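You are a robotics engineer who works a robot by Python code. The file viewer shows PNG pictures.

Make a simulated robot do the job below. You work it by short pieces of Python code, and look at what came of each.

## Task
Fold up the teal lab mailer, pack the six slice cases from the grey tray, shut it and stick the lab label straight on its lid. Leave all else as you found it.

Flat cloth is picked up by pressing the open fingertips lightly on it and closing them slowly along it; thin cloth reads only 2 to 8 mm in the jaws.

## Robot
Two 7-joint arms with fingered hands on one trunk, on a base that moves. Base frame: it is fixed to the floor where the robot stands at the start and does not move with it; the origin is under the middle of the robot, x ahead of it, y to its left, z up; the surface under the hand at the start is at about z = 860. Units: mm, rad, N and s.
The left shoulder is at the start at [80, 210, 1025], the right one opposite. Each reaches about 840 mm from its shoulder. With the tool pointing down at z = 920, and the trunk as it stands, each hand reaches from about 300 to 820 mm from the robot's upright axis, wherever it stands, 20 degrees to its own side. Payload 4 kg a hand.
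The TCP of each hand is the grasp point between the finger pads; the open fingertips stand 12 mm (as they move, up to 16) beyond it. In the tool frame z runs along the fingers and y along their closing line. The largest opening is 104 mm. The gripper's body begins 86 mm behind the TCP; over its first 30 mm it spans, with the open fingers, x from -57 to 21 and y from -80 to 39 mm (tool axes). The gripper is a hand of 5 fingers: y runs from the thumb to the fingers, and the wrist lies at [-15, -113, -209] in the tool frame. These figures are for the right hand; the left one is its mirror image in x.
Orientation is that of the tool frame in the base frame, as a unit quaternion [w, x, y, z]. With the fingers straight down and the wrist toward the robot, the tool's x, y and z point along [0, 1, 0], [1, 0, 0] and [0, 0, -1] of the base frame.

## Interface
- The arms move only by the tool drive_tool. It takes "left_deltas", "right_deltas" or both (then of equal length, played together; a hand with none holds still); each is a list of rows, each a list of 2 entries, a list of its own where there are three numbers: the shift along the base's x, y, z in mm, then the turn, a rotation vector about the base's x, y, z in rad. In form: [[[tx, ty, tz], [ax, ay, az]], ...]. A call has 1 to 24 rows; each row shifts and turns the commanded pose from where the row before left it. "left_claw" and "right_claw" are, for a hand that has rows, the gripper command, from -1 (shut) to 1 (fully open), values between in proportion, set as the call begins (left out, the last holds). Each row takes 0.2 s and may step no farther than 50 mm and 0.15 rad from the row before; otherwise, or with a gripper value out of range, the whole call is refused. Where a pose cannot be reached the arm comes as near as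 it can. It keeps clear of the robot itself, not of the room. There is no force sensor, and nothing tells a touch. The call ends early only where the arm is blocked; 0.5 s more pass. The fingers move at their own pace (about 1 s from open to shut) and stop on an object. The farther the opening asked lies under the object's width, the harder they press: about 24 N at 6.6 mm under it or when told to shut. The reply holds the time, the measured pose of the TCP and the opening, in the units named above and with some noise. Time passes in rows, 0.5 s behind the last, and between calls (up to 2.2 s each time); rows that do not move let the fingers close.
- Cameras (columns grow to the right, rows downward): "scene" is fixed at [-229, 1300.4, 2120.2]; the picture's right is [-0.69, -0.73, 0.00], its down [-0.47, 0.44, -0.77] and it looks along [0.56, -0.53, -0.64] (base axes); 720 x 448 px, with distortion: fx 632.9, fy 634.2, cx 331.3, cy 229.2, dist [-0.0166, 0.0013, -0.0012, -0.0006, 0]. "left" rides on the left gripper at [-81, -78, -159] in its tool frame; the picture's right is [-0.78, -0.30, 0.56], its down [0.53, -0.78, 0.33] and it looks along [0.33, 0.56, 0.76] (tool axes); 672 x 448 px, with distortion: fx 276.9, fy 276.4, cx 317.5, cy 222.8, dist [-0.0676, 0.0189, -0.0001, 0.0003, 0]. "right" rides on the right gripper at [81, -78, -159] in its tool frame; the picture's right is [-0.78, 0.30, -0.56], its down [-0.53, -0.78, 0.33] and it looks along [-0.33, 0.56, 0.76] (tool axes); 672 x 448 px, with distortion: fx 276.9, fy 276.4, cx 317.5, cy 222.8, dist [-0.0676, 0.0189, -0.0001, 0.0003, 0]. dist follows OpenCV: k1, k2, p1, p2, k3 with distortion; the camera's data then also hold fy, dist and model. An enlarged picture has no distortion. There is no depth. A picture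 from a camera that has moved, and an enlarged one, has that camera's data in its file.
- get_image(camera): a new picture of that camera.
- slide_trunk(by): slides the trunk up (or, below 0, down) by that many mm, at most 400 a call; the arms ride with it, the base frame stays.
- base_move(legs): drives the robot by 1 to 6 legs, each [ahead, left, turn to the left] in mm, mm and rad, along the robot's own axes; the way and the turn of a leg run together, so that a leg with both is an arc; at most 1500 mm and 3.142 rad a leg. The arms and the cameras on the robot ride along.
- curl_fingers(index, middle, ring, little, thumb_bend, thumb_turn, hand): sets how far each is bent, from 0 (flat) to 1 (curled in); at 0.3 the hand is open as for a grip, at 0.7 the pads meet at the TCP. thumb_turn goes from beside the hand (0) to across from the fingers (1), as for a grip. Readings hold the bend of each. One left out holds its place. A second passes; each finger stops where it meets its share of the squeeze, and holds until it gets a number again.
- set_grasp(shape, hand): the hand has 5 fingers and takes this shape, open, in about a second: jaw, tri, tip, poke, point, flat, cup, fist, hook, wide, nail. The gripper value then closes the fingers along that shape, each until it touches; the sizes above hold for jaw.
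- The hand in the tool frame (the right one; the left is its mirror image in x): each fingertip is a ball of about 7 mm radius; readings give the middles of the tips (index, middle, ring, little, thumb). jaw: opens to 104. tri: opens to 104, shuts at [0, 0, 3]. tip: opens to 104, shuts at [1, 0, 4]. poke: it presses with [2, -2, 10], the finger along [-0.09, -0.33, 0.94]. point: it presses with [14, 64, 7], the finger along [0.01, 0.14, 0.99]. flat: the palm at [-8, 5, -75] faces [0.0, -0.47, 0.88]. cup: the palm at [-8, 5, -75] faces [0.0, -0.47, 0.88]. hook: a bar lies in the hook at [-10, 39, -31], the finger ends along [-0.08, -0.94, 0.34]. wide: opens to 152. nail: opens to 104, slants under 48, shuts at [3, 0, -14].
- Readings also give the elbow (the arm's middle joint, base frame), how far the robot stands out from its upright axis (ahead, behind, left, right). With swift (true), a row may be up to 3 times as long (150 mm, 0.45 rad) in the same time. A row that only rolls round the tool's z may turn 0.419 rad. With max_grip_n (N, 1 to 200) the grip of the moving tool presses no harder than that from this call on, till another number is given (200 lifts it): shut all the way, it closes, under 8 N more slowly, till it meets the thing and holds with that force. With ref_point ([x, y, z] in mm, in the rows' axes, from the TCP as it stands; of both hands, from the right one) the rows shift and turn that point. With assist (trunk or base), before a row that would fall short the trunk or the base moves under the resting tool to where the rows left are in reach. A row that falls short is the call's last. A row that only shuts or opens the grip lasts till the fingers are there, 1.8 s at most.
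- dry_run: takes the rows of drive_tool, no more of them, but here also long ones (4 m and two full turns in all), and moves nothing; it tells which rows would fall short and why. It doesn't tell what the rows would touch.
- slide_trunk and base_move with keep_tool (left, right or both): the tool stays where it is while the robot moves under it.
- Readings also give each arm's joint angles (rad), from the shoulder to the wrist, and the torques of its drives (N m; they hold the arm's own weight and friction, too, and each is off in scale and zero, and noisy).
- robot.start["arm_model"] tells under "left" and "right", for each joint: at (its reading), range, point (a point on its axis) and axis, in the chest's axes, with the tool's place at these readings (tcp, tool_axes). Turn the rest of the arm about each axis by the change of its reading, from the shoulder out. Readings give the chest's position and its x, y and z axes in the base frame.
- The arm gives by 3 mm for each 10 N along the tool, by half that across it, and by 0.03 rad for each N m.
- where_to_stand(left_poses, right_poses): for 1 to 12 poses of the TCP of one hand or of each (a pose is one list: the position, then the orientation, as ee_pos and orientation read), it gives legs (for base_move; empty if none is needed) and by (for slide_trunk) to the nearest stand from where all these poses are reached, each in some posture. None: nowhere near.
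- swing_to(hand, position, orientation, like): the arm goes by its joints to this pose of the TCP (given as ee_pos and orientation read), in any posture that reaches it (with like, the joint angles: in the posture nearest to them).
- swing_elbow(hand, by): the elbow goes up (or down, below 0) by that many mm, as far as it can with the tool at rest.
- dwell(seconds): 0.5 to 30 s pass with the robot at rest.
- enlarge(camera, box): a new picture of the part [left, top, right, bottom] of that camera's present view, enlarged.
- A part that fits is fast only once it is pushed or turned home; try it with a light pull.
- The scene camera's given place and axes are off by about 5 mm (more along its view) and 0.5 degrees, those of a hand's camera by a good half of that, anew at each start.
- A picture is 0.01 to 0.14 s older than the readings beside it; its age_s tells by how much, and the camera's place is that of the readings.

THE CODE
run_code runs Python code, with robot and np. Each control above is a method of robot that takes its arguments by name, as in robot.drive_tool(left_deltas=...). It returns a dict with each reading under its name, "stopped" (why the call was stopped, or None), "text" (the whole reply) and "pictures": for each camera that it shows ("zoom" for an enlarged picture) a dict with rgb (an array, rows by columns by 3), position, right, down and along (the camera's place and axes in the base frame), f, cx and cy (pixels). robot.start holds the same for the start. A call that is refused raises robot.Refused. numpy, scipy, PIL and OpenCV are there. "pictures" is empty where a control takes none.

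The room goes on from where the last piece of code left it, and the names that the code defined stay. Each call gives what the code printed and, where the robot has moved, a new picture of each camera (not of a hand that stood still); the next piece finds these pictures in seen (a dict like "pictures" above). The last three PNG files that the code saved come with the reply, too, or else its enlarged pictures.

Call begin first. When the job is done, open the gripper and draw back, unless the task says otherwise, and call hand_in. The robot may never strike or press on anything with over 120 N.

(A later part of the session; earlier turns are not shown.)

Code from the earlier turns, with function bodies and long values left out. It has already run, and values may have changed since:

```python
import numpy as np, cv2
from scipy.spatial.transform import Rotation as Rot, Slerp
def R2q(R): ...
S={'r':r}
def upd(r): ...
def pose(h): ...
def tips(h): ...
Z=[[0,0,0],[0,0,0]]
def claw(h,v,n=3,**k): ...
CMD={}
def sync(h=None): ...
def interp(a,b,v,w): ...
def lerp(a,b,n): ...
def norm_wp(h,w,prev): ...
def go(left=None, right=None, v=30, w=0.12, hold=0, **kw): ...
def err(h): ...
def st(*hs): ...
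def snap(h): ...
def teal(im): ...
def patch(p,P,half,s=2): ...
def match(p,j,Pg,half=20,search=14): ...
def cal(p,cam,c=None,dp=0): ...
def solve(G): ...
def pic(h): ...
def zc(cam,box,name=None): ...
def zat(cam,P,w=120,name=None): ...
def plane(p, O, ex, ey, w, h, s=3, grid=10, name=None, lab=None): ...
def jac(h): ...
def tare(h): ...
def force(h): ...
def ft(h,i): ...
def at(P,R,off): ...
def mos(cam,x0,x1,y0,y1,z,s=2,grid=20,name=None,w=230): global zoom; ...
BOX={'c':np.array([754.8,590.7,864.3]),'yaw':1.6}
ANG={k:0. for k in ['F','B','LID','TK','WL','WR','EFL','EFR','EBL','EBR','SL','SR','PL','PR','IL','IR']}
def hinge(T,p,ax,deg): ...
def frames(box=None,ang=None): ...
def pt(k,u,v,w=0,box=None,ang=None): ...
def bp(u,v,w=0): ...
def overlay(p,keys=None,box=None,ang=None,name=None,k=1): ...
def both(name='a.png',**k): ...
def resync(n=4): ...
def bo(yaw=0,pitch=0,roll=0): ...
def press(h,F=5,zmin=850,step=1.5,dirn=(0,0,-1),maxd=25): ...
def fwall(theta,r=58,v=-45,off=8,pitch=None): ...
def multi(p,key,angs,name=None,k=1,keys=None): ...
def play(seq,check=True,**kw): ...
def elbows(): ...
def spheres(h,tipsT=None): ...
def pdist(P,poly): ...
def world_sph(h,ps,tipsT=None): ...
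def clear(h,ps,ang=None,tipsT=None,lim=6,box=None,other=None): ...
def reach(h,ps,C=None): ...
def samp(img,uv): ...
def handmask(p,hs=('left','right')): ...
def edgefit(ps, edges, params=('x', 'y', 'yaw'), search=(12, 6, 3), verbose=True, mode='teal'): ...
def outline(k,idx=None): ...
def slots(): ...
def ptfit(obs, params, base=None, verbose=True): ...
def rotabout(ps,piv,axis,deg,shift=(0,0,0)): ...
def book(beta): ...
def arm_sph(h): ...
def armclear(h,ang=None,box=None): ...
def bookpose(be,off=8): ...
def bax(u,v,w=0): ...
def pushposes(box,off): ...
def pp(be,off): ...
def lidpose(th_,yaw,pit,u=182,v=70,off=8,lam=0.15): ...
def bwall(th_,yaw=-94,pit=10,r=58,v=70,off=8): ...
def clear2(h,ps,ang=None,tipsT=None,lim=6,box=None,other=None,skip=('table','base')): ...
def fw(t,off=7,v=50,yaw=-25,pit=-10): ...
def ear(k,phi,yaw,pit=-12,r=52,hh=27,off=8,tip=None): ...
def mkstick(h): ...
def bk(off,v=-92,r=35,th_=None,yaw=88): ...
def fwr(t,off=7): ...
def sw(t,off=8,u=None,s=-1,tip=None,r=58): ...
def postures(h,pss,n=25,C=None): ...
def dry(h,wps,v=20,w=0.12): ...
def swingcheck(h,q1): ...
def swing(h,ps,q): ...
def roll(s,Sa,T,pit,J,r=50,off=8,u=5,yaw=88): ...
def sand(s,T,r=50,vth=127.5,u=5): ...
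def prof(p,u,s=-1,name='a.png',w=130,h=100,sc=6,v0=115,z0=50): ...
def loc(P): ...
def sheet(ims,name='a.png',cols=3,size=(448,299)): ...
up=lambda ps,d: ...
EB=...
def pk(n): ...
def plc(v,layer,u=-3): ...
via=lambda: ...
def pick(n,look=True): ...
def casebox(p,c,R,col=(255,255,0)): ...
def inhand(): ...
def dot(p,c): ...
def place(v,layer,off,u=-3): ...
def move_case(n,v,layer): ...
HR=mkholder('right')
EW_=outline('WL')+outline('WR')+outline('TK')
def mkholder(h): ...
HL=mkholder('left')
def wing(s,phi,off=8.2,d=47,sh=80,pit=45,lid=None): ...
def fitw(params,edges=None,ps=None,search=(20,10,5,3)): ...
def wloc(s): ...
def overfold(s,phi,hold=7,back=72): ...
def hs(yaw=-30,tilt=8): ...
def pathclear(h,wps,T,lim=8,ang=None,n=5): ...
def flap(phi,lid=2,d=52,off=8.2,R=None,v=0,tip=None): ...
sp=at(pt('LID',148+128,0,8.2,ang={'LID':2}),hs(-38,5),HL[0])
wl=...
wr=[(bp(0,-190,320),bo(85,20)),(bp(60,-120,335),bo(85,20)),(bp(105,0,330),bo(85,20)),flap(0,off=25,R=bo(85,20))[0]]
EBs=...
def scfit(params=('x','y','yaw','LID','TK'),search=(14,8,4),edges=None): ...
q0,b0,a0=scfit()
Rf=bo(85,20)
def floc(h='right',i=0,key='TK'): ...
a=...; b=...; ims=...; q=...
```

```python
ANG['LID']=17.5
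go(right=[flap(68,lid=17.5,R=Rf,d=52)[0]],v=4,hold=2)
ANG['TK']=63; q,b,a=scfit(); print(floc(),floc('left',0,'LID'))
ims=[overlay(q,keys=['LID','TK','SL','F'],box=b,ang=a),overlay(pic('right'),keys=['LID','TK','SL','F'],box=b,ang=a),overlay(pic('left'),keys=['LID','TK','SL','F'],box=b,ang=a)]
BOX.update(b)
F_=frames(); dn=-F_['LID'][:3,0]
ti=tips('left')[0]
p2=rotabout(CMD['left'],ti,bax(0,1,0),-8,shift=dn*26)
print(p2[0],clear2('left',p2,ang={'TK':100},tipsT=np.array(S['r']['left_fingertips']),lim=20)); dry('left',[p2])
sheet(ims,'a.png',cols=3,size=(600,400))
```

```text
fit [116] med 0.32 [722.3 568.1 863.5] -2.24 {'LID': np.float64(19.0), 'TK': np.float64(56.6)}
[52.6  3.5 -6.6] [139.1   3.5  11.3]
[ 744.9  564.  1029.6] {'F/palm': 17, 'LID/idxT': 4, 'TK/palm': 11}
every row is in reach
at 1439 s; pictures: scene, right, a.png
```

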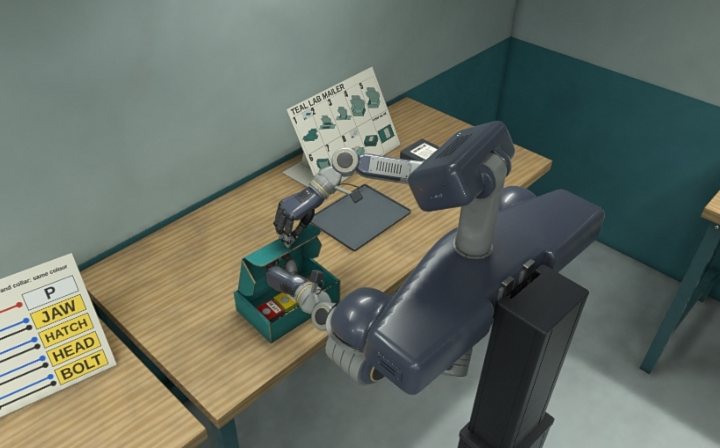

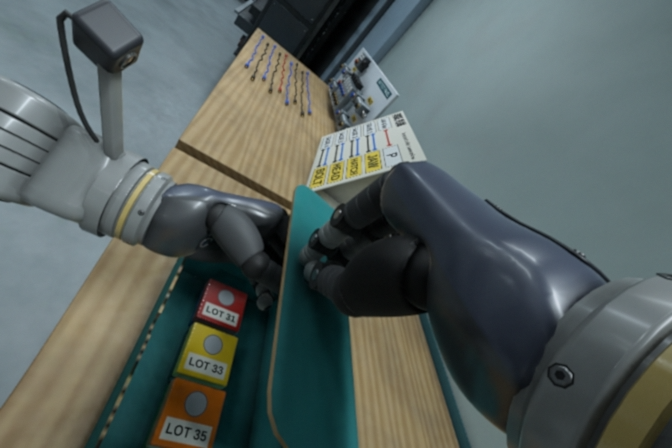

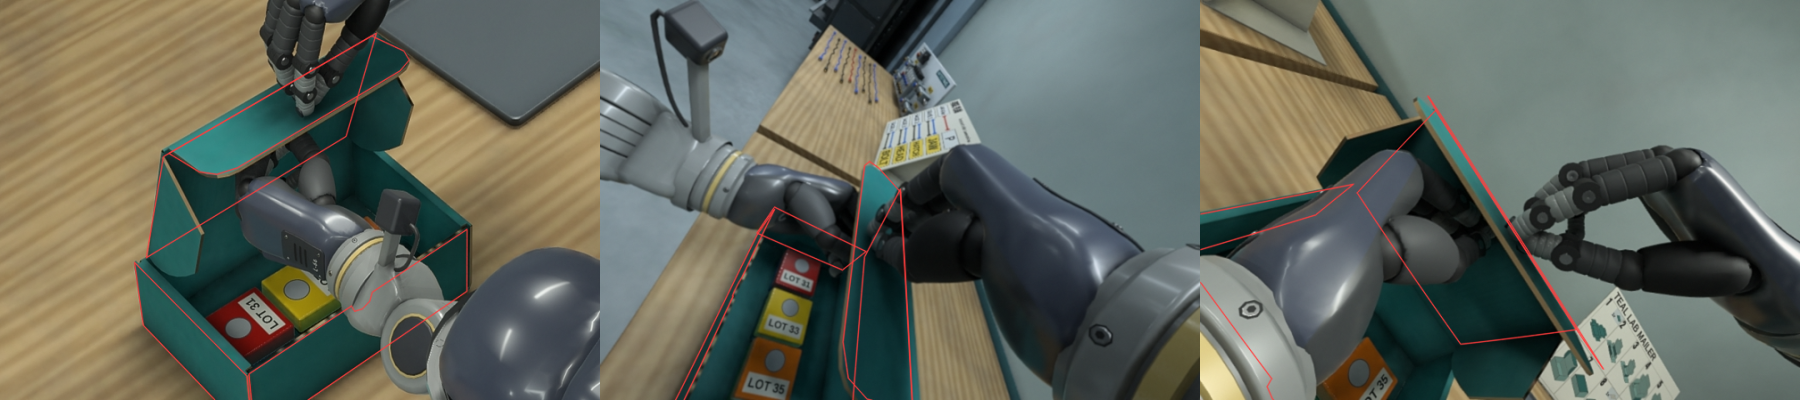

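```python
ANG.update(LID=18,TK=62)
go(left=[p2],v=4,w=0.03,hold=2)
def look3(b=None,a=None,keys=('LID','TK','SL','F'),q=None):
    return [overlay(q or zat('scene',bp(0,0,120),190),keys=keys,box=b,ang=a),overlay(pic('right'),keys=keys,box=b,ang=a),overlay(pic('left'),keys=keys,box=b,ang=a)]
def allfit(params=('LID','TK'),search=(14,8,4)):
    q=zat('scene',bp(0,0,120),190); b,_=edgefit([q],EBs,params=('x','y','yaw'),search=search,verbose=False); BOX.update(b)
    b,a=edgefit([q,pic('left'),pic('right')],outline('TK')+outline('WL')+outline('WR'),params=params,search=search); ANG.update(a); return q
q=allfit(); print(floc(),floc('left',0,'LID')); ims=look3(q=q)
go(right=[flap(82,lid=ANG['LID'],R=bo(85,20,0),d=52)[0]],v=4,hold=2); ANG['TK']=80
q=allfit(); print(floc(),floc('right',1),floc('left',0,'LID')); ims+=look3(q=q)
sheet(ims,'a.png',cols=3,size=(600,400))
```

```text
fit [86, 88, 41] med 2.03 [722.5 568.6 863.5] -2.60 {'LID': np.float64(16.8), 'TK': np.float64(67.9)}
[56.9  2.3 -9.9] [113.5   1.7  14.6]
fit [87, 103, 36] med 1.37 [722.8 568.6 863.5] -2.60 {'LID': np.float64(17.7), 'TK': np.float64(76.3)}
[ 53.2   3.3 -11.5] [36.1 -4.9 -8.6] [113.5   1.7  13.4]
at 1443 s; pictures: scene, right, left, a.png
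```

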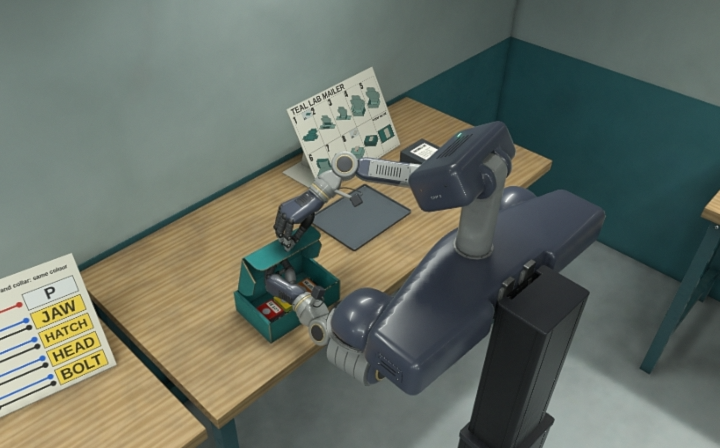

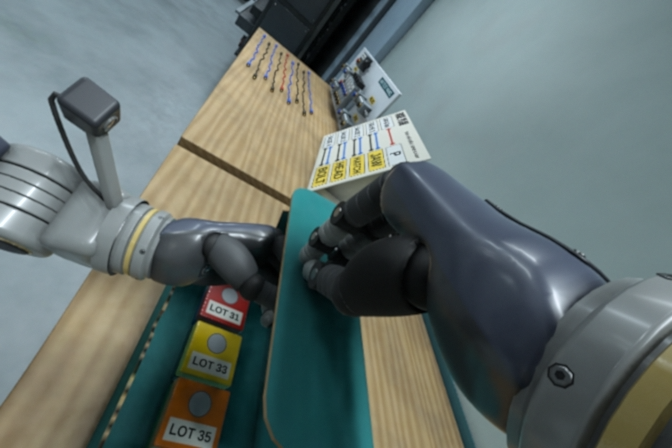

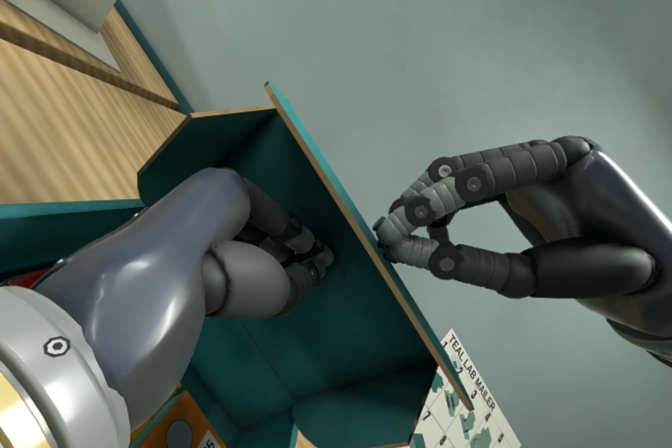

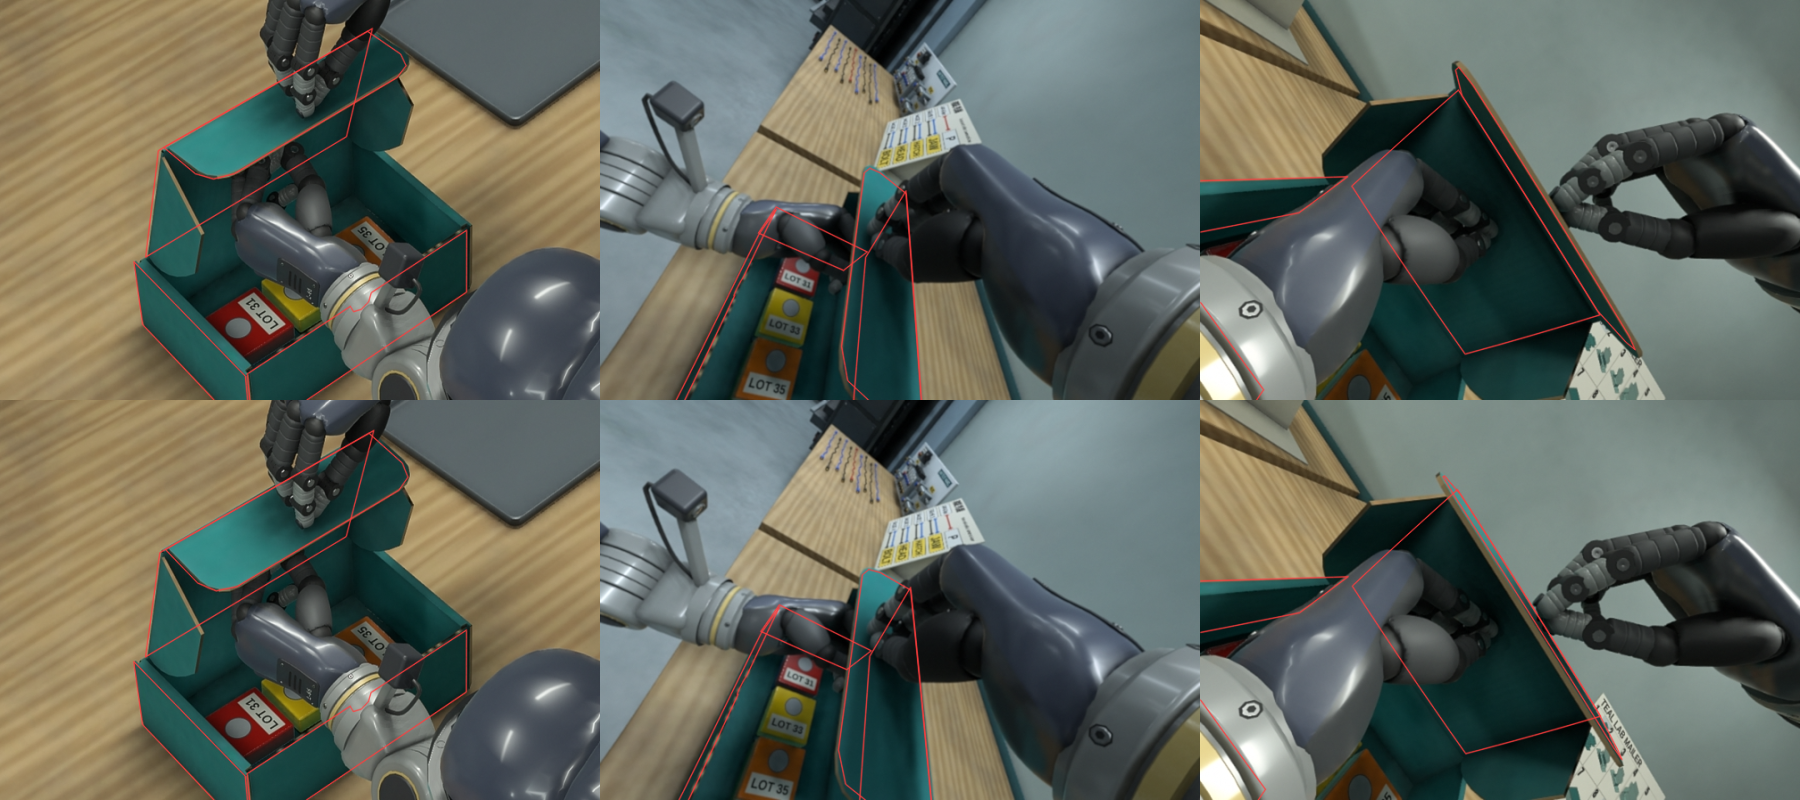

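```python
def Rv(deg,R): return Rot.from_rotvec(np.radians(deg)*bax(0,1,0))*R
wps=[flap(90,lid=17.7,R=Rv(-12,Rf),d=52)[0],flap(101,lid=17.7,R=Rv(-22,Rf),d=52)[0]]
print(clear2('right',wps[-1],ang={'TK':101},tipsT=HR,lim=8)); dry('right',wps)
camL=CMD['left'][0]+CMD['left'][1].apply([-85,-85,-169]); camR=wps[-1][0]+wps[-1][1].apply([85,-85,-169]); print(camL,camR)
go(right=wps,v=4,w=0.05,hold=2); ANG['TK']=96
q=allfit(); print(floc(),floc('right',1),floc('left',0,'LID')); ims=look3(q=q)
sheet(ims,'a.png',cols=3,size=(600,400))
```

```text
{'TK/midT': -2}
every row is in reach
[ 548.2  614.2 1072.3] [ 564.7  438.  1146.9]
fit [65, 78, 25] med 2.05 [722.7 568.7 863.5] -2.63 {'LID': np.float64(16.9), 'TK': np.float64(99.8)}
[ 54.3   5.5 -11.7] [36.4 -4.  -8.4] [112.    0.8  12.2]
at 1445 s; pictures: scene, right, a.png
```

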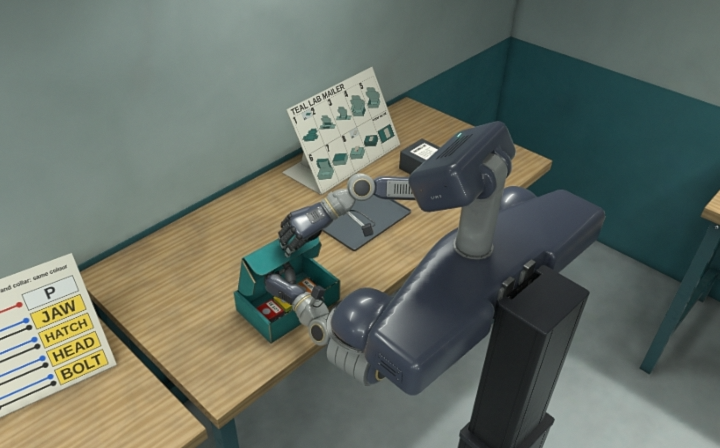

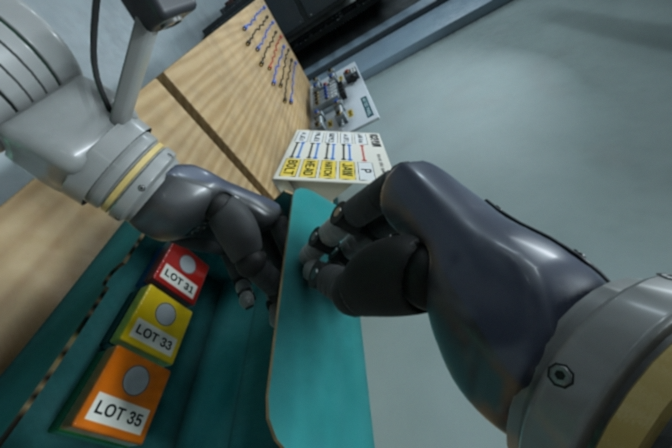

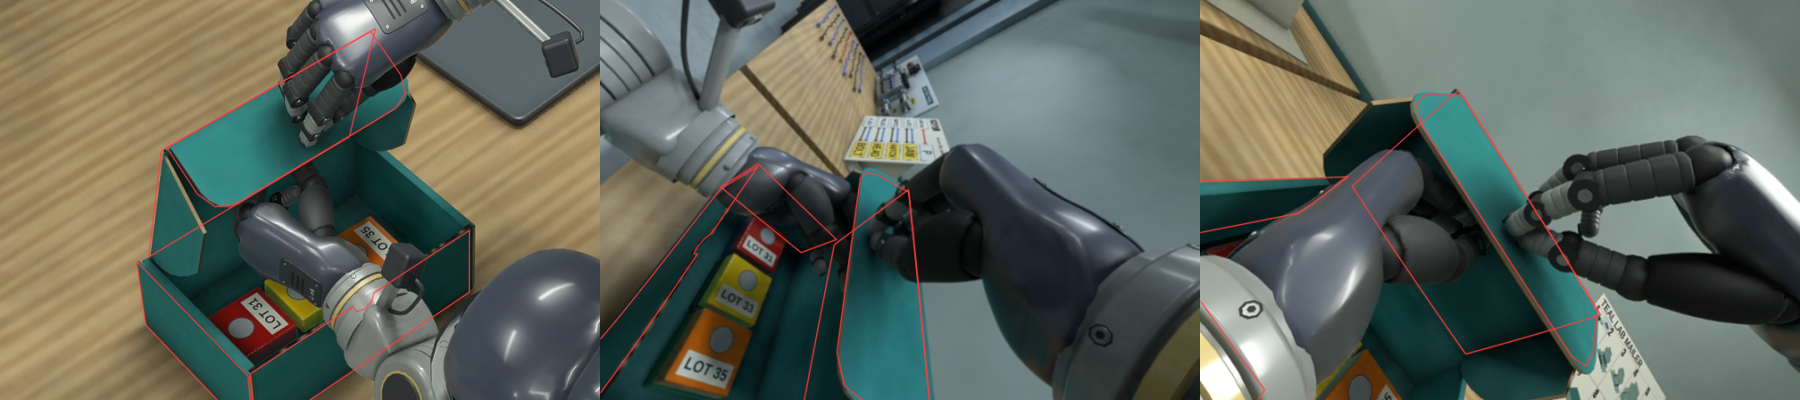

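```python
upd(robot.dwell(seconds=5))
go(right=[flap(85,lid=16,R=Rv(-15,Rf),d=52)[0],flap(70,lid=10,R=Rv(-8,Rf),d=50,off=14)[0],flap(65,lid=6,R=Rv(-5,Rf),d=48,off=30)[0]],v=5,hold=2)
ANG.update(LID=7,TK=76); q=allfit()
wl=[(CMD['left'][0]+bax(-60,0,-3),CMD['left'][1]),(bp(-100,30,175),hs(-42,8))]
print(pathclear('left',wl,HL,lim=6)); dry('left',wl)
go(left=wl,v=12,hold=2)
q=allfit(('LID','TK','WL','WR')); sheet(look3(q=q,keys=('LID','TK','WL','WR','F')),'a.png',cols=3,size=(600,400))
```

```text
fit [100, 117, 54] med 2.00 [722.7 568.7 863.5] -2.62 {'LID': np.float64(6.7), 'TK': np.float64(77.6)}
[]
every row is in reach
fit [101, 105, 75] med 1.01 [723.  568.6 863.5] -2.66 {'LID': np.float64(6.5), 'TK': np.float64(79.1), 'WL': np.float64(89.5), 'WR': np.float64(90.4)}
at 1457 s; pictures: scene, right, left, a.png
```

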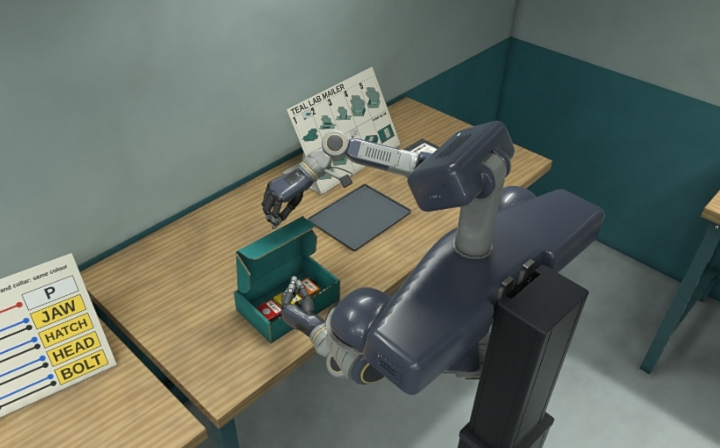

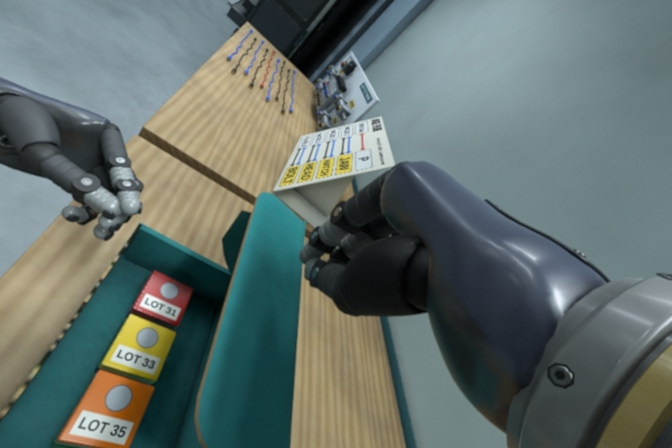

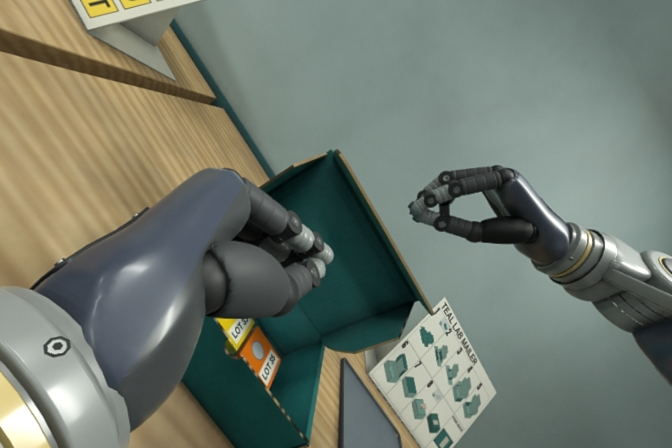

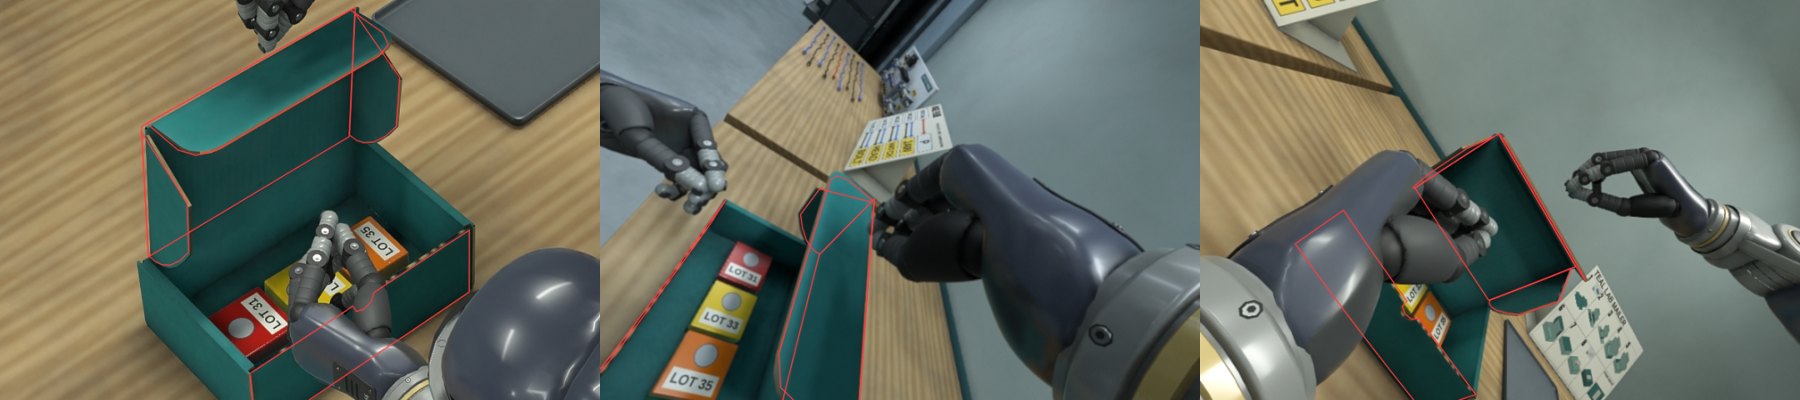

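```python
wl=[(bp(-110,110,200),hs(-50,5)),(bp(-120,160,200),bo(-45,65)),(bp(-60,240,190),bo(-60,20))]
print(pathclear('left',wl,HL,lim=12,n=8)); dry('left',wl)
go(left=wl,v=18,w=0.1); elbows(); st('left')
def tuck(al,ph,pit,d=42,yaw=3,off=8.2,v=0,roll=0):
    a={'TK':ph,'LID':al}
    return at(pt('TK',297.6+d,v,-off,ang=a),bo(yaw,pit,roll),HR[1]),a
for al,ph,pit in ((6.5,78,0),(25,80,12),(45,82,25),(60,84,33),(61,106,40),(69,102,40)):
    p_,a_=tuck(al,ph,pit); print(al,ph,p_[0],clear2('right',p_,ang=a_,tipsT=HR,lim=4))
for yw,pi_ in ((-75,-15),(-60,-20),(-85,-10)):
    stp=at(bp(77+1.2+8,15,48),bo(yw,pi_),HL[0]); print(yw,pi_,stp[0],clear2('left',stp,ang={'LID':42,'TK':82},tipsT=HL,lim=15))
stp=at(bp(77+1.2+8,15,48),bo(-75,-15),HL[0])
P7=lambda ps:[float(x) for x in ps[0]]+list(R2q(ps[1]))
print(robot.where_to_stand(left_poses=[P7(stp)],right_poses=[P7(tuck(*x)[0]) for x in ((6.5,78,0),(45,82,25),(60,84,33),(69,102,40))])['text'])
```

```text
[]
every row is in reach
elbows [343.4, 969.0, 1062.2] [494.4, 200.0, 1233.8]
left pos [ 674.2  811.9 1053.8] err [0.  0.8 0.3] [-0.3 -0.1 -0.2] w 0.1 q [ 1.   0.8 -0.8  1.5  1.6 -1.5 -1. ]
6.5 78 [ 739.1  578.8 1099.1] {'TK/idxT': 0}
25 80 [ 690.5  581.  1070.3] {'TK/idxT': 0}
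45 82 [ 651.5  582.8 1023.8] {'TK/idxT': 0}
60 84 [634.6 583.5 981.8] {'TK/idxT': 0}
61 106 [647.1 583.  969. ] {'TK/idxT': -1}
69 102 [641.  583.2 948.9] {'TK/idxT': -1}
-75 -15 [814.7 585.1 916.8] {'B/idxT': 1, 'LID/th2': 4}
-60 -20 [813.3 585.8 917.2] {'B/idxT': 1, 'LID/th2': 3}
-85 -10 [815.6 584.6 916.4] {'B/idx2': 1, 'LID/idx2': 2}
legs: [[150.0, 0.0, 0.0]]
by: 0.0
at 1465 s; pictures: scene, left
```

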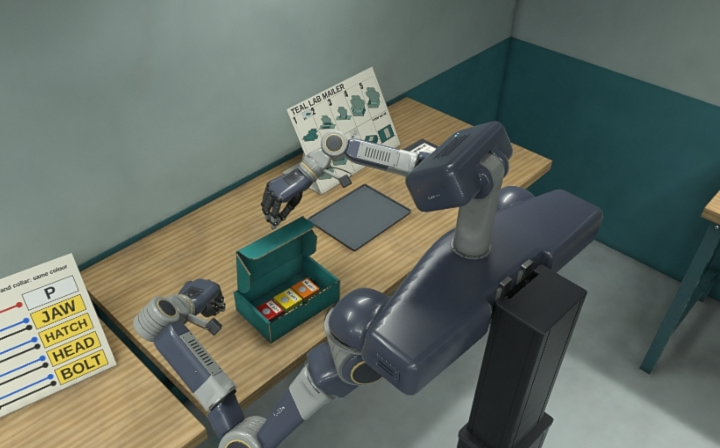

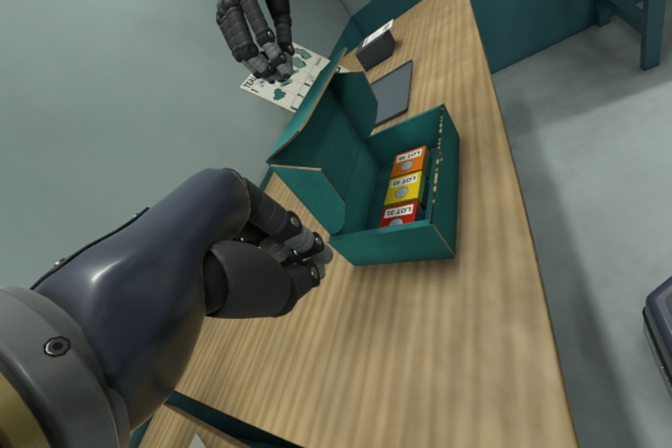

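```python
go(right=[(bp(-10,-30,300),bo(60,10)),(bp(-40,-35,305),bo(3,0))],v=18)
r=upd(robot.base_move(legs=[[55,35,0]])); print(r['stopped'],r['robot x, y, heading']); resync(2); st(); elbows()
PB=[(6.5,78,0),(25,80,12),(45,82,25),(60,84,33),(61,106,40),(69,102,40)]
dry('right',[tuck(6.5,78,0,off=30)[0]]+[tuck(*x)[0] for x in PB])
wl=[(bp(60,230,150),bo(-75,0)),(bp(115,150,90),bo(-75,-10)),(stp[0]+bax(25,20,10),stp[1]),stp]
dry('left',wl)
```

```text
None [222.4, 600.9, -0.006]
left pos [ 731.   846.4 1053. ] err [-0.4 -0.5  0.4] [ 0. -0.  0.] w 0.1 q [ 1.1  0.8 -0.8  1.5  1.6 -1.5 -1. ]
right pos [ 738.3  569.7 1169. ] err [ 0.6 -0.8 -0.2] [-0.  -0.1  0. ] w 0.0 q [ 0.4  1.7 -1.3  1.7  1.1 -1.6  1.2]
elbows [396.3, 1006.2, 1064.0] [565.7, 262.5, 1322.0]
every row is in reach
every row is in reach
at 1473 s; pictures: scene, right, left
```

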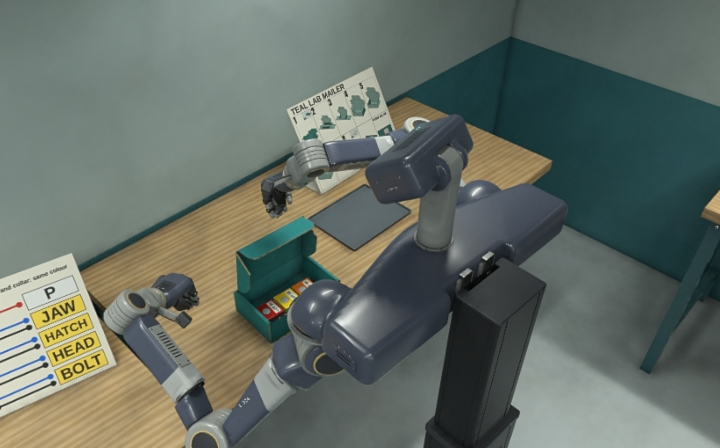

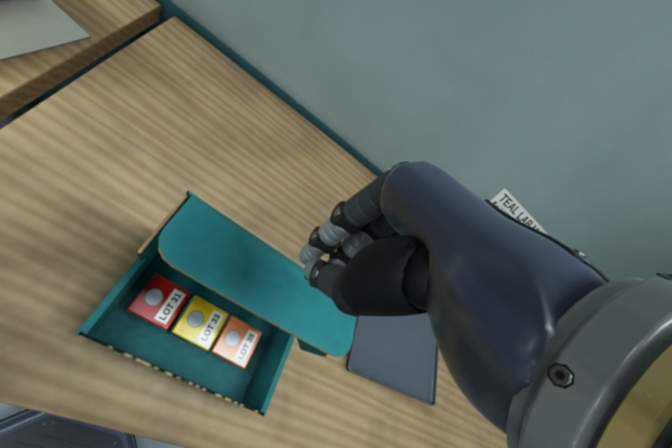

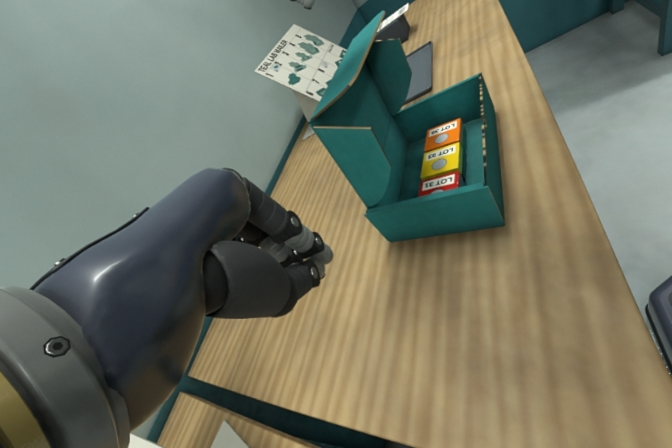

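```python
q=allfit(('LID','TK','WL','WR'),search=(8,4,3))
go(right=[tuck(ANG['LID'],ANG['TK'],0,off=25,d=40)[0]],v=15); go(right=[tuck(ANG['LID'],ANG['TK']+1,0,d=40)[0]],v=4)
ims=[]; KK=('LID','TK','WL','WR','F')
for grp in ([(12,82,4),(18,83,8),(25,83,12)],[(32,83,16),(39,83,21),(45,83,25)]):
    go(right=[tuck(*x,d=40)[0] for x in grp],v=5,w=0.05,hold=2)
    ANG.update(LID=grp[-1][0],TK=81); q=allfit(); print(floc('right',1)); ims+=look3(q=q,keys=KK)
    if abs(ANG['LID']-grp[-1][0])>8: break
sheet(ims,'a.png',cols=3,size=(600,400))
```

```text
fit [107, 89, 90] med 0.65 [723.5 568.4 863.5] -2.52 {'LID': np.float64(8.2), 'TK': np.float64(71.3), 'WL': np.float64(88.4), 'WR': np.float64(91.3)}
fit [70, 65, 56] med 0.99 [723.5 568.4 863.5] -2.54 {'LID': np.float64(22.9), 'TK': np.float64(81.1)}
[45.8 -2.5 -6.6]
fit [6, 9, 40] med 1.03 [723.9 568.3 863.5] -2.48 {'LID': np.float64(45.2), 'TK': np.float64(76.4)}
[41.3 -1.2 -5.4]
at 1483 s; pictures: scene, right, a.png
```

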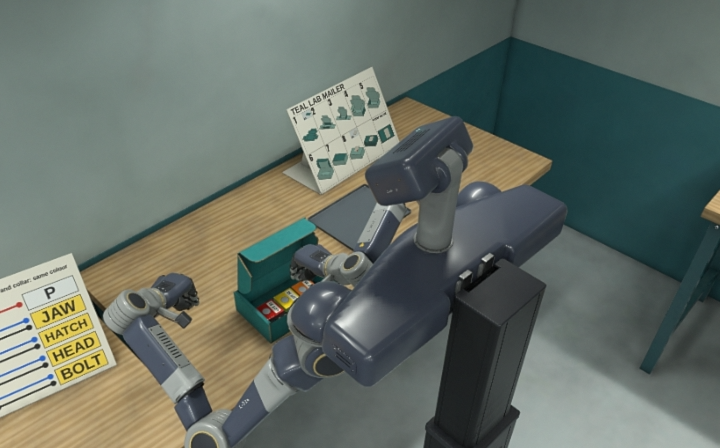

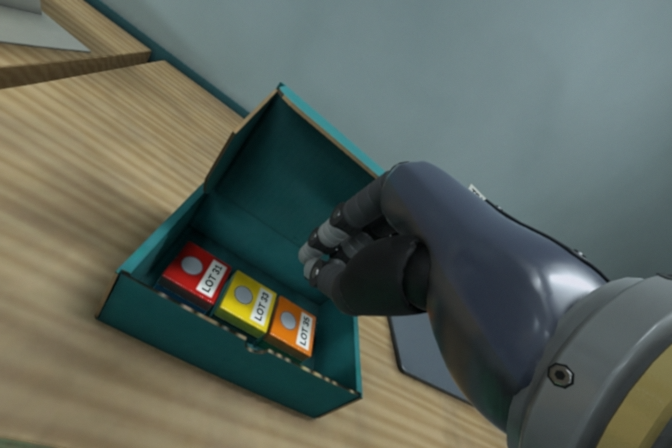

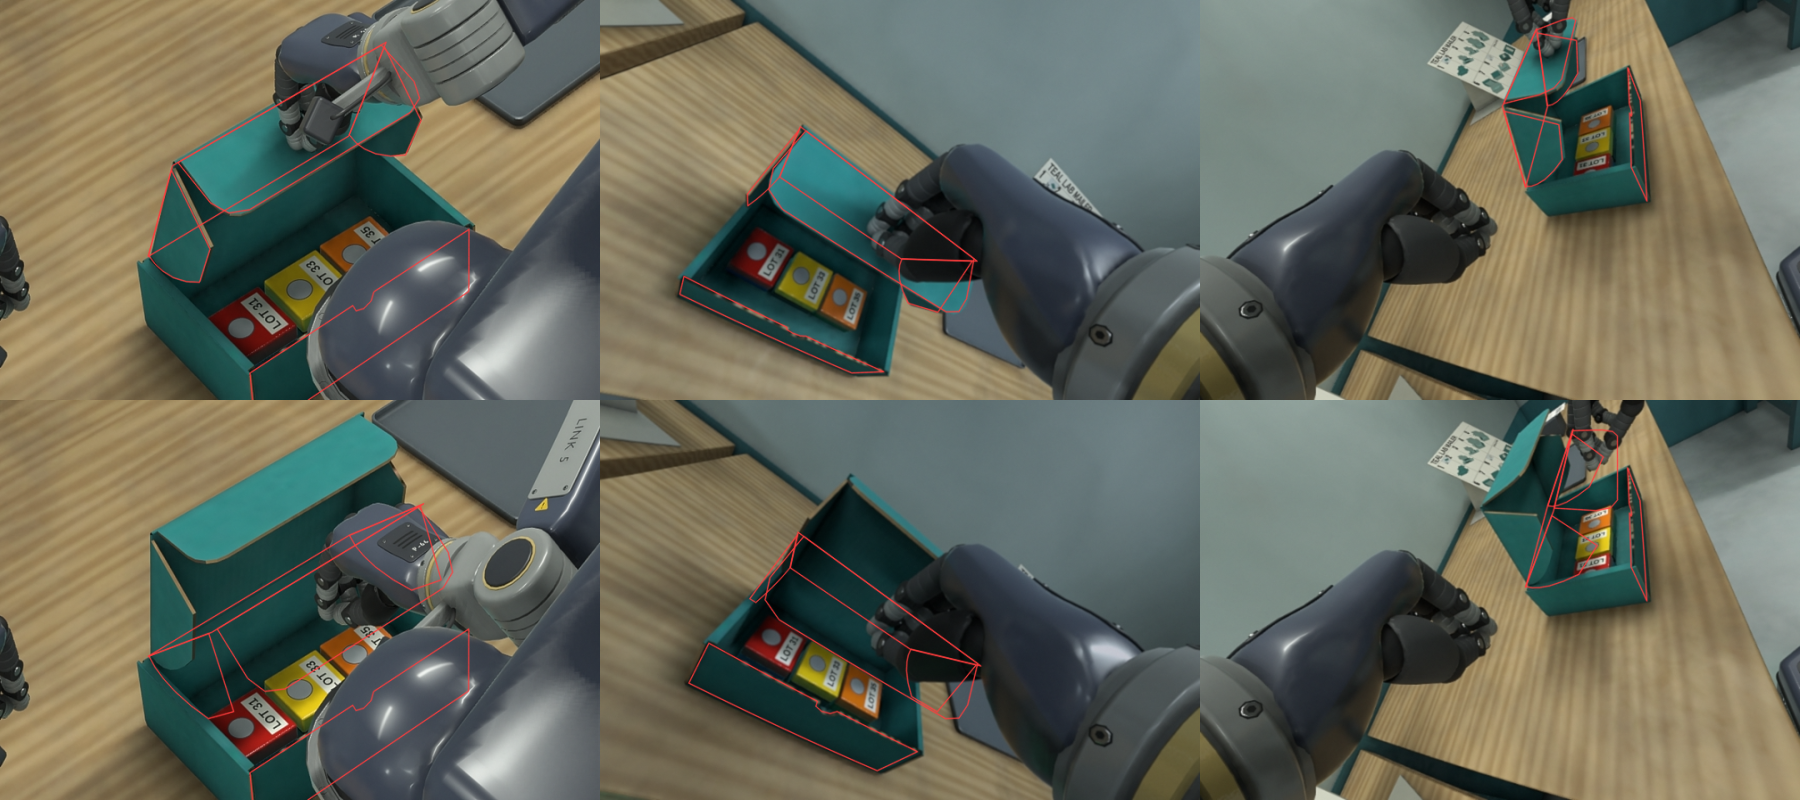

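```python
go(right=[(bp(-90,10,200),bo(3,15)),(bp(-70,10,300),bo(3,0))],v=18)
ANG.update(LID=10,TK=78); q=allfit(('LID','TK','WL','WR'))
upd(robot.drive_tool(right_deltas=[Z],max_grip_n=200)); upd(robot.set_grasp(shape='jaw',hand='right')); upd(robot.dwell(seconds=1)); claw('right',48/52-1,7)
JC=np.array(S['r']['right_fingertips']); print(JC)
from scipy.optimize import brentq
def corner(al,ph,sf=122,offF=8.2,offT=8.7,v=0,J=None,back=0):
    J=JC if J is None else J
    a={'LID':al,'TK':ph}; Fm=(J[0]+J[1])/2; Fm[0]=J[4][0]; Tm=J[4]; D=np.linalg.norm(Fm-Tm)
    Pf=pt('LID',148+sf,v,-offF,ang=a); d=brentq(lambda d:np.linalg.norm(pt('TK',297.6+d,v,-offT,ang=a)-Pf)-D,0,90)
    Pt=pt('TK',297.6+d,v,-offT,ang=a); e=Pf-Pt; el=np.degrees(np.arcsin(e[2]/D)); e0=np.degrees(np.arctan2(-(Fm-Tm)[2],(Fm-Tm)[1]))
    R=bo(0,el-e0); p,R=at(Pf,R,Fm); return (p-R.apply([0,0,back]),R),a,d,el
for al,ph in ((10,76),(30,78),(45,78),(58,78),(60,90),(61,105),(65,105),(69,102)):
    p_,a_,d,el=corner(al,ph); print(al,ph,p_[0],'d %.0f pitch %.0f'%(d,el),'tipz %.0f tipu %.0f'%tuple(loc(pt('TK',362.5,0,-1.15,ang=a_))[[2,0]]),clear2('right',p_,ang=a_,tipsT=JC,lim=5))
dry('right',[corner(10,76,back=40)[0]]+[corner(*x)[0] for x in ((10,76),(30,78),(45,78),(58,78),(60,90),(61,105),(69,102))])
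sheet(look3(q=q,keys=KK),'a.png',cols=3,size=(600,400))
```

```text
fit [97, 89, 52] med 0.55 [723.5 568.5 863.5] -2.52 {'LID': np.float64(10.7), 'TK': np.float64(72.2), 'WL': np.float64(88.7), 'WR': np.float64(91.2)}
[[  5.1  31.6   3.6]
 [-10.8  29.5   4.4]
 [-26.5  32.5   0.1]
 [-42.9  34.  -12.2]
 [ -0.1 -31.7   2.9]]
10 76 [ 765.2  566.8 1077.1] d 38 pitch -37 tipz 224 tipu -13 {'LID/midT': -1, 'TK/thT': 0}
30 78 [ 718.3  568.8 1055.7] d 38 pitch -15 tipz 182 tipu -60 {'LID/midT': -1, 'TK/thT': 0}
45 78 [ 689.8  570.1 1030.3] d 38 pitch -0 tipz 143 tipu -84 {'LID/midT': -1, 'TK/thT': 0}
58 78 [ 671.1  570.9 1002.9] d 38 pitch 13 tipz 105 tipu -96 {'LID/midT': -1, 'TK/thT': 0}
60 90 [669.9 571.  993.4] d 42 pitch 24 tipz 90 tipu -86 {'LID/midT': -1, 'TK/thT': 0}
61 105 [672.1 570.9 984.5] d 49 pitch 39 tipz 81 tipu -71 {'LID/midT': -1, 'TK/thT': 0}
65 105 [668.9 571.  975.4] d 49 pitch 43 tipz 71 tipu -71 {'LID/midT': -1, 'TK/thT': 0}
69 102 [665.4 571.2 967.3] d 47 pitch 44 tipz 61 tipu -74 {'LID/midT': -1, 'TK/thT': 0}
every row is in reach
at 1490 s; pictures: scene, right, a.png
```

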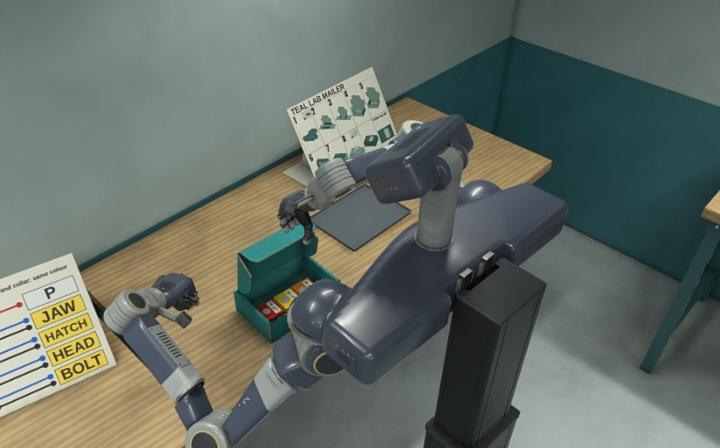

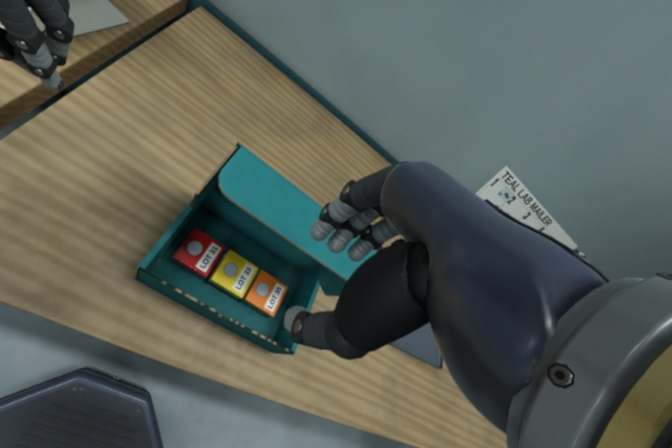

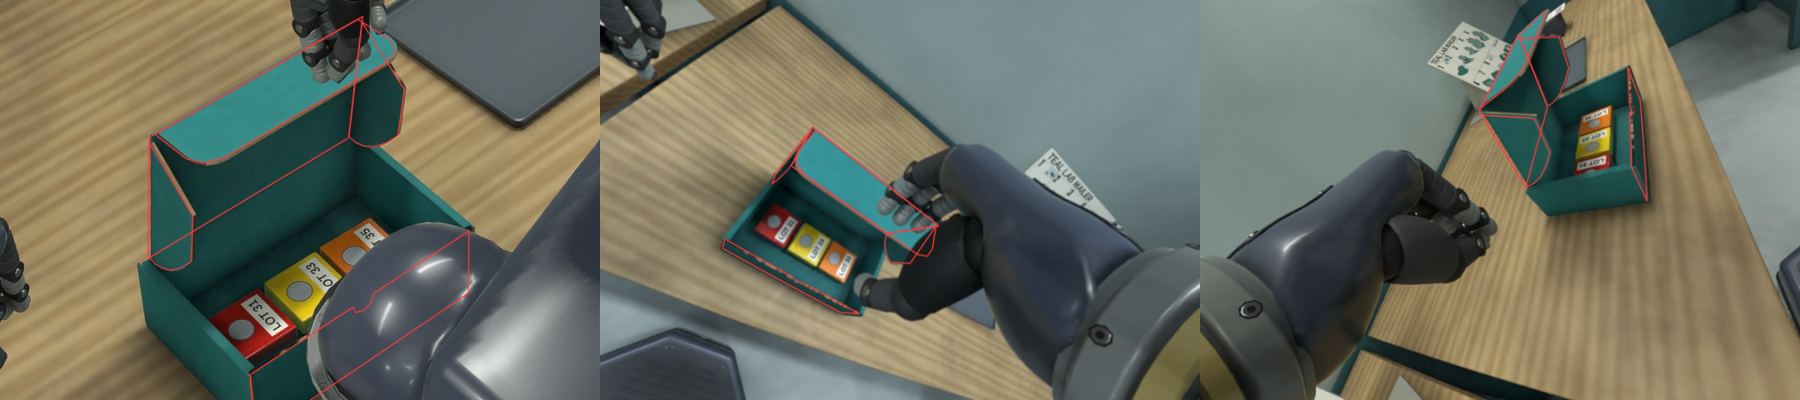

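```python
wr=[(bp(20,0,310),bo(0,-25)),corner(10.7,74,back=45)[0]]
print(pathclear('right',wr,JC,lim=6)); 
go(right=wr,v=15,w=0.08); go(right=[corner(10.7,74,back=10)[0]],v=6); go(right=[corner(11,76)[0]],v=3)
ims=[]
for grp in ([(16,78),(22,79),(28,79)],[(34,79),(40,79),(46,79)]):
    go(right=[corner(*x)[0] for x in grp],v=5,w=0.05,hold=2)
    ANG.update(LID=grp[-1][0],TK=78); q=allfit(); print(floc('right',4),floc('right',1,'LID')); ims+=look3(q=q,keys=KK)
    if abs(ANG['LID']-grp[-1][0])>8: break
sheet(ims,'a.png',cols=3,size=(600,400))
```

```text
[]
fit [90, 77, 61] med 1.50 [723.5 568.4 863.5] -2.53 {'LID': np.float64(28.2), 'TK': np.float64(70.7)}
[39.9 -0.2 -3.6] [122.8 -10.9  -6.8]
fit [66, 67, 58] med 1.33 [723.6 568.4 863.5] -2.54 {'LID': np.float64(45.6), 'TK': np.float64(67.1)}
[41.1 -0.8 -1.5] [124.  -12.5  -7.5]
at 1503 s; pictures: scene, right, a.png
```

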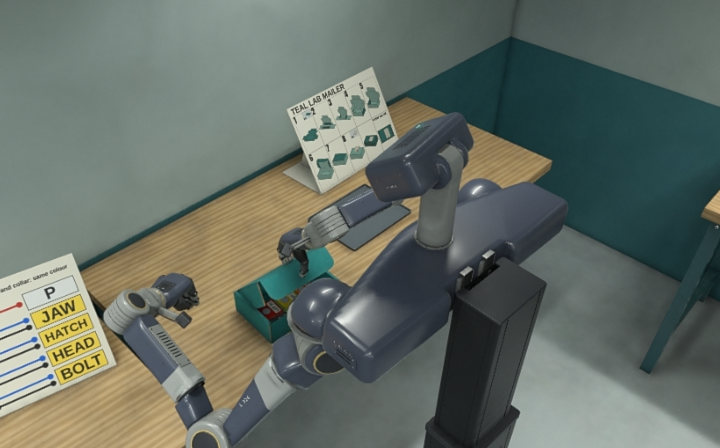

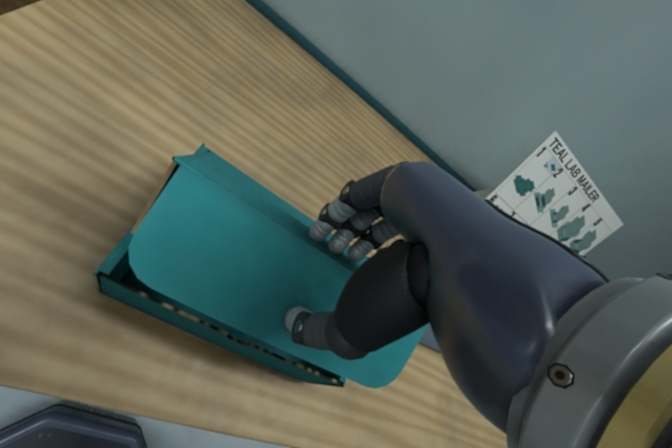

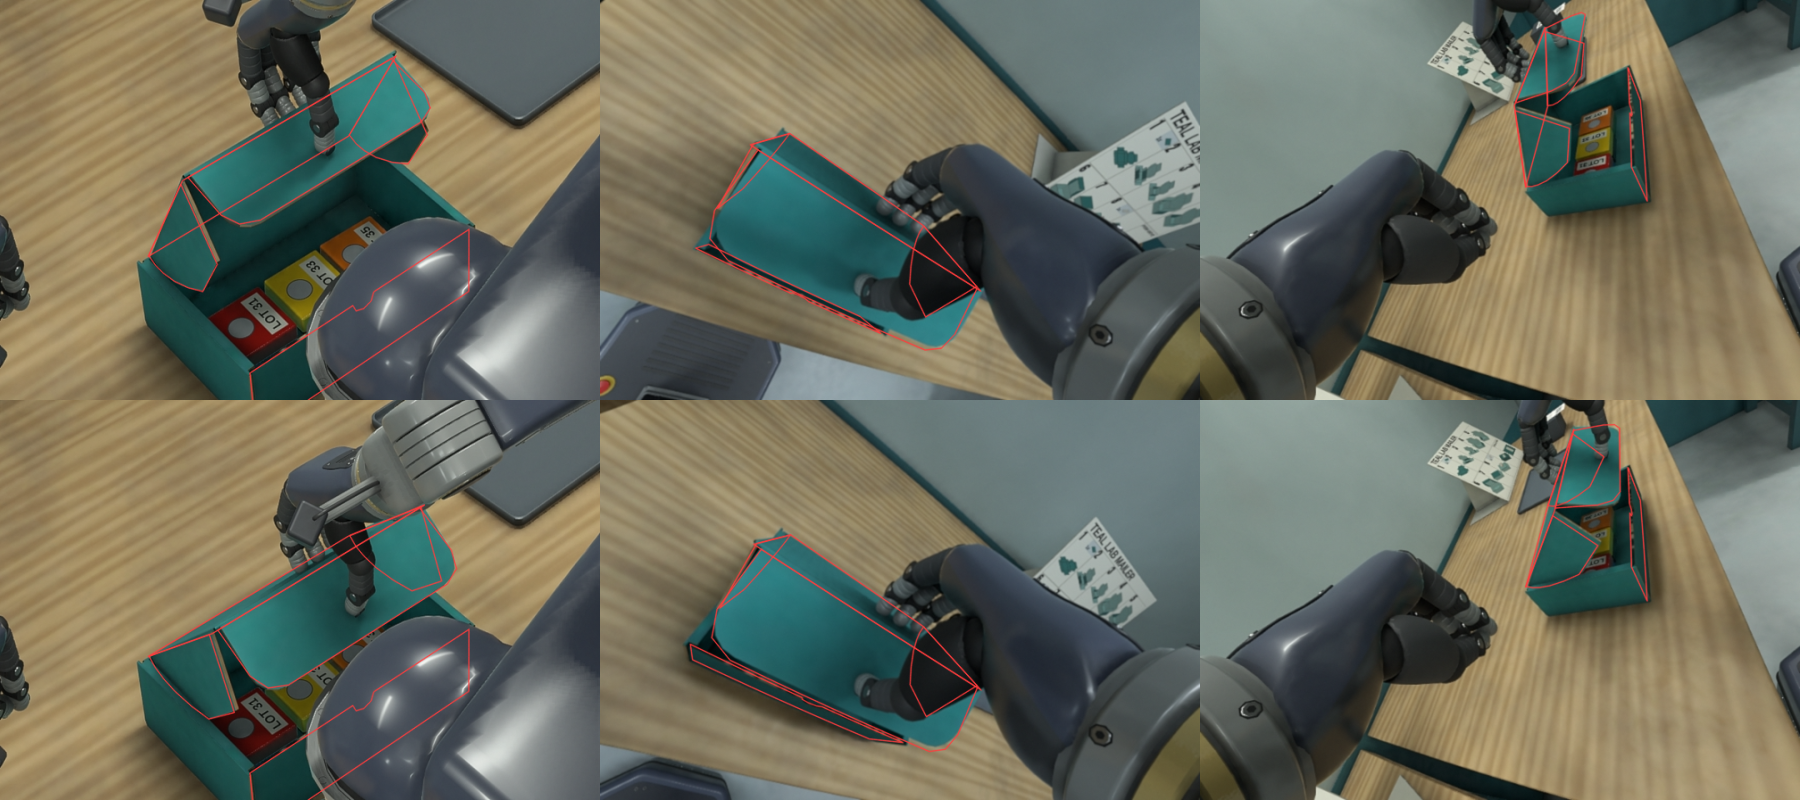

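```python
def handgap(pl_,pr_,TL=None,TR=None):
    A,ra,ta=world_sph('left',pl_,TL); B,rb,tb=world_sph('right',pr_,TR); D=np.linalg.norm(A[:,None]-B[None],axis=2)-ra[:,None]-rb[None]; i,j=np.unravel_index(D.argmin(),D.shape); return round(float(D.min())),ta[i],tb[j]
for yw,pi_,v_ in ((-75,-15,15),(-80,0,15),(-80,10,15),(-80,15,10),(-80,20,10)):
    stp=at(bp(77+1.2+8,v_,48),bo(yw,pi_),HL[0])
    print(yw,pi_,[handgap(stp,corner(*x)[0]) for x in ((46,79),(55,79),(61,105),(69,102))],clear2('left',stp,ang={'LID':46,'TK':75},tipsT=HL,lim=15))
    dry('left',[(bp(60,230,150),bo(-75,10)),(bp(115,150,90),bo(yw,pi_)),(stp[0]+bax(20,20,10),stp[1]),stp])
```

```text
-75 -15 [(-6, 'cam', 'idx1'), (10, 'cam', 'palm'), (47, 'cam', 'mid1'), (64, 'cam', 'mid1')] {'B/idxT': 1, 'LID/th2': 4}
every row is in reach
-80 0 [(48, 'cam', 'idx1'), (51, 'cam', 'idx1'), (68, 'cam', 'idx1'), (81, 'cam', 'idx1')] {'B/idxT': 1, 'LID/th2': 3}
every row is in reach
-80 10 [(70, 'palm', 'idx2'), (78, 'cam', 'idx1'), (86, 'cam', 'idx1'), (94, 'cam', 'idx1')] {'B/idx2': 1, 'LID/th2': 2, 'TK/cam': 10, 'WL/cam': 10}
every row is in reach
-80 15 [(70, 'palm', 'idx2'), (80, 'palm', 'idx2'), (90, 'palm', 'idxT'), (97, 'cam', 'idx1')] {'B/idx2': 1, 'LID/th2': 2, 'TK/cam': 6, 'WL/cam': 4}
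every row is in reach
-80 20 [(72, 'palm', 'idx3'), (82, 'palm', 'idx2'), (89, 'palm', 'idxT'), (98, 'palm', 'idxT')] {'B/th2': 0, 'LID/th2': 0, 'TK/cam': 12, 'WL/cam': 6}
every row is in reach
at 1503 s; pictures: scene
```

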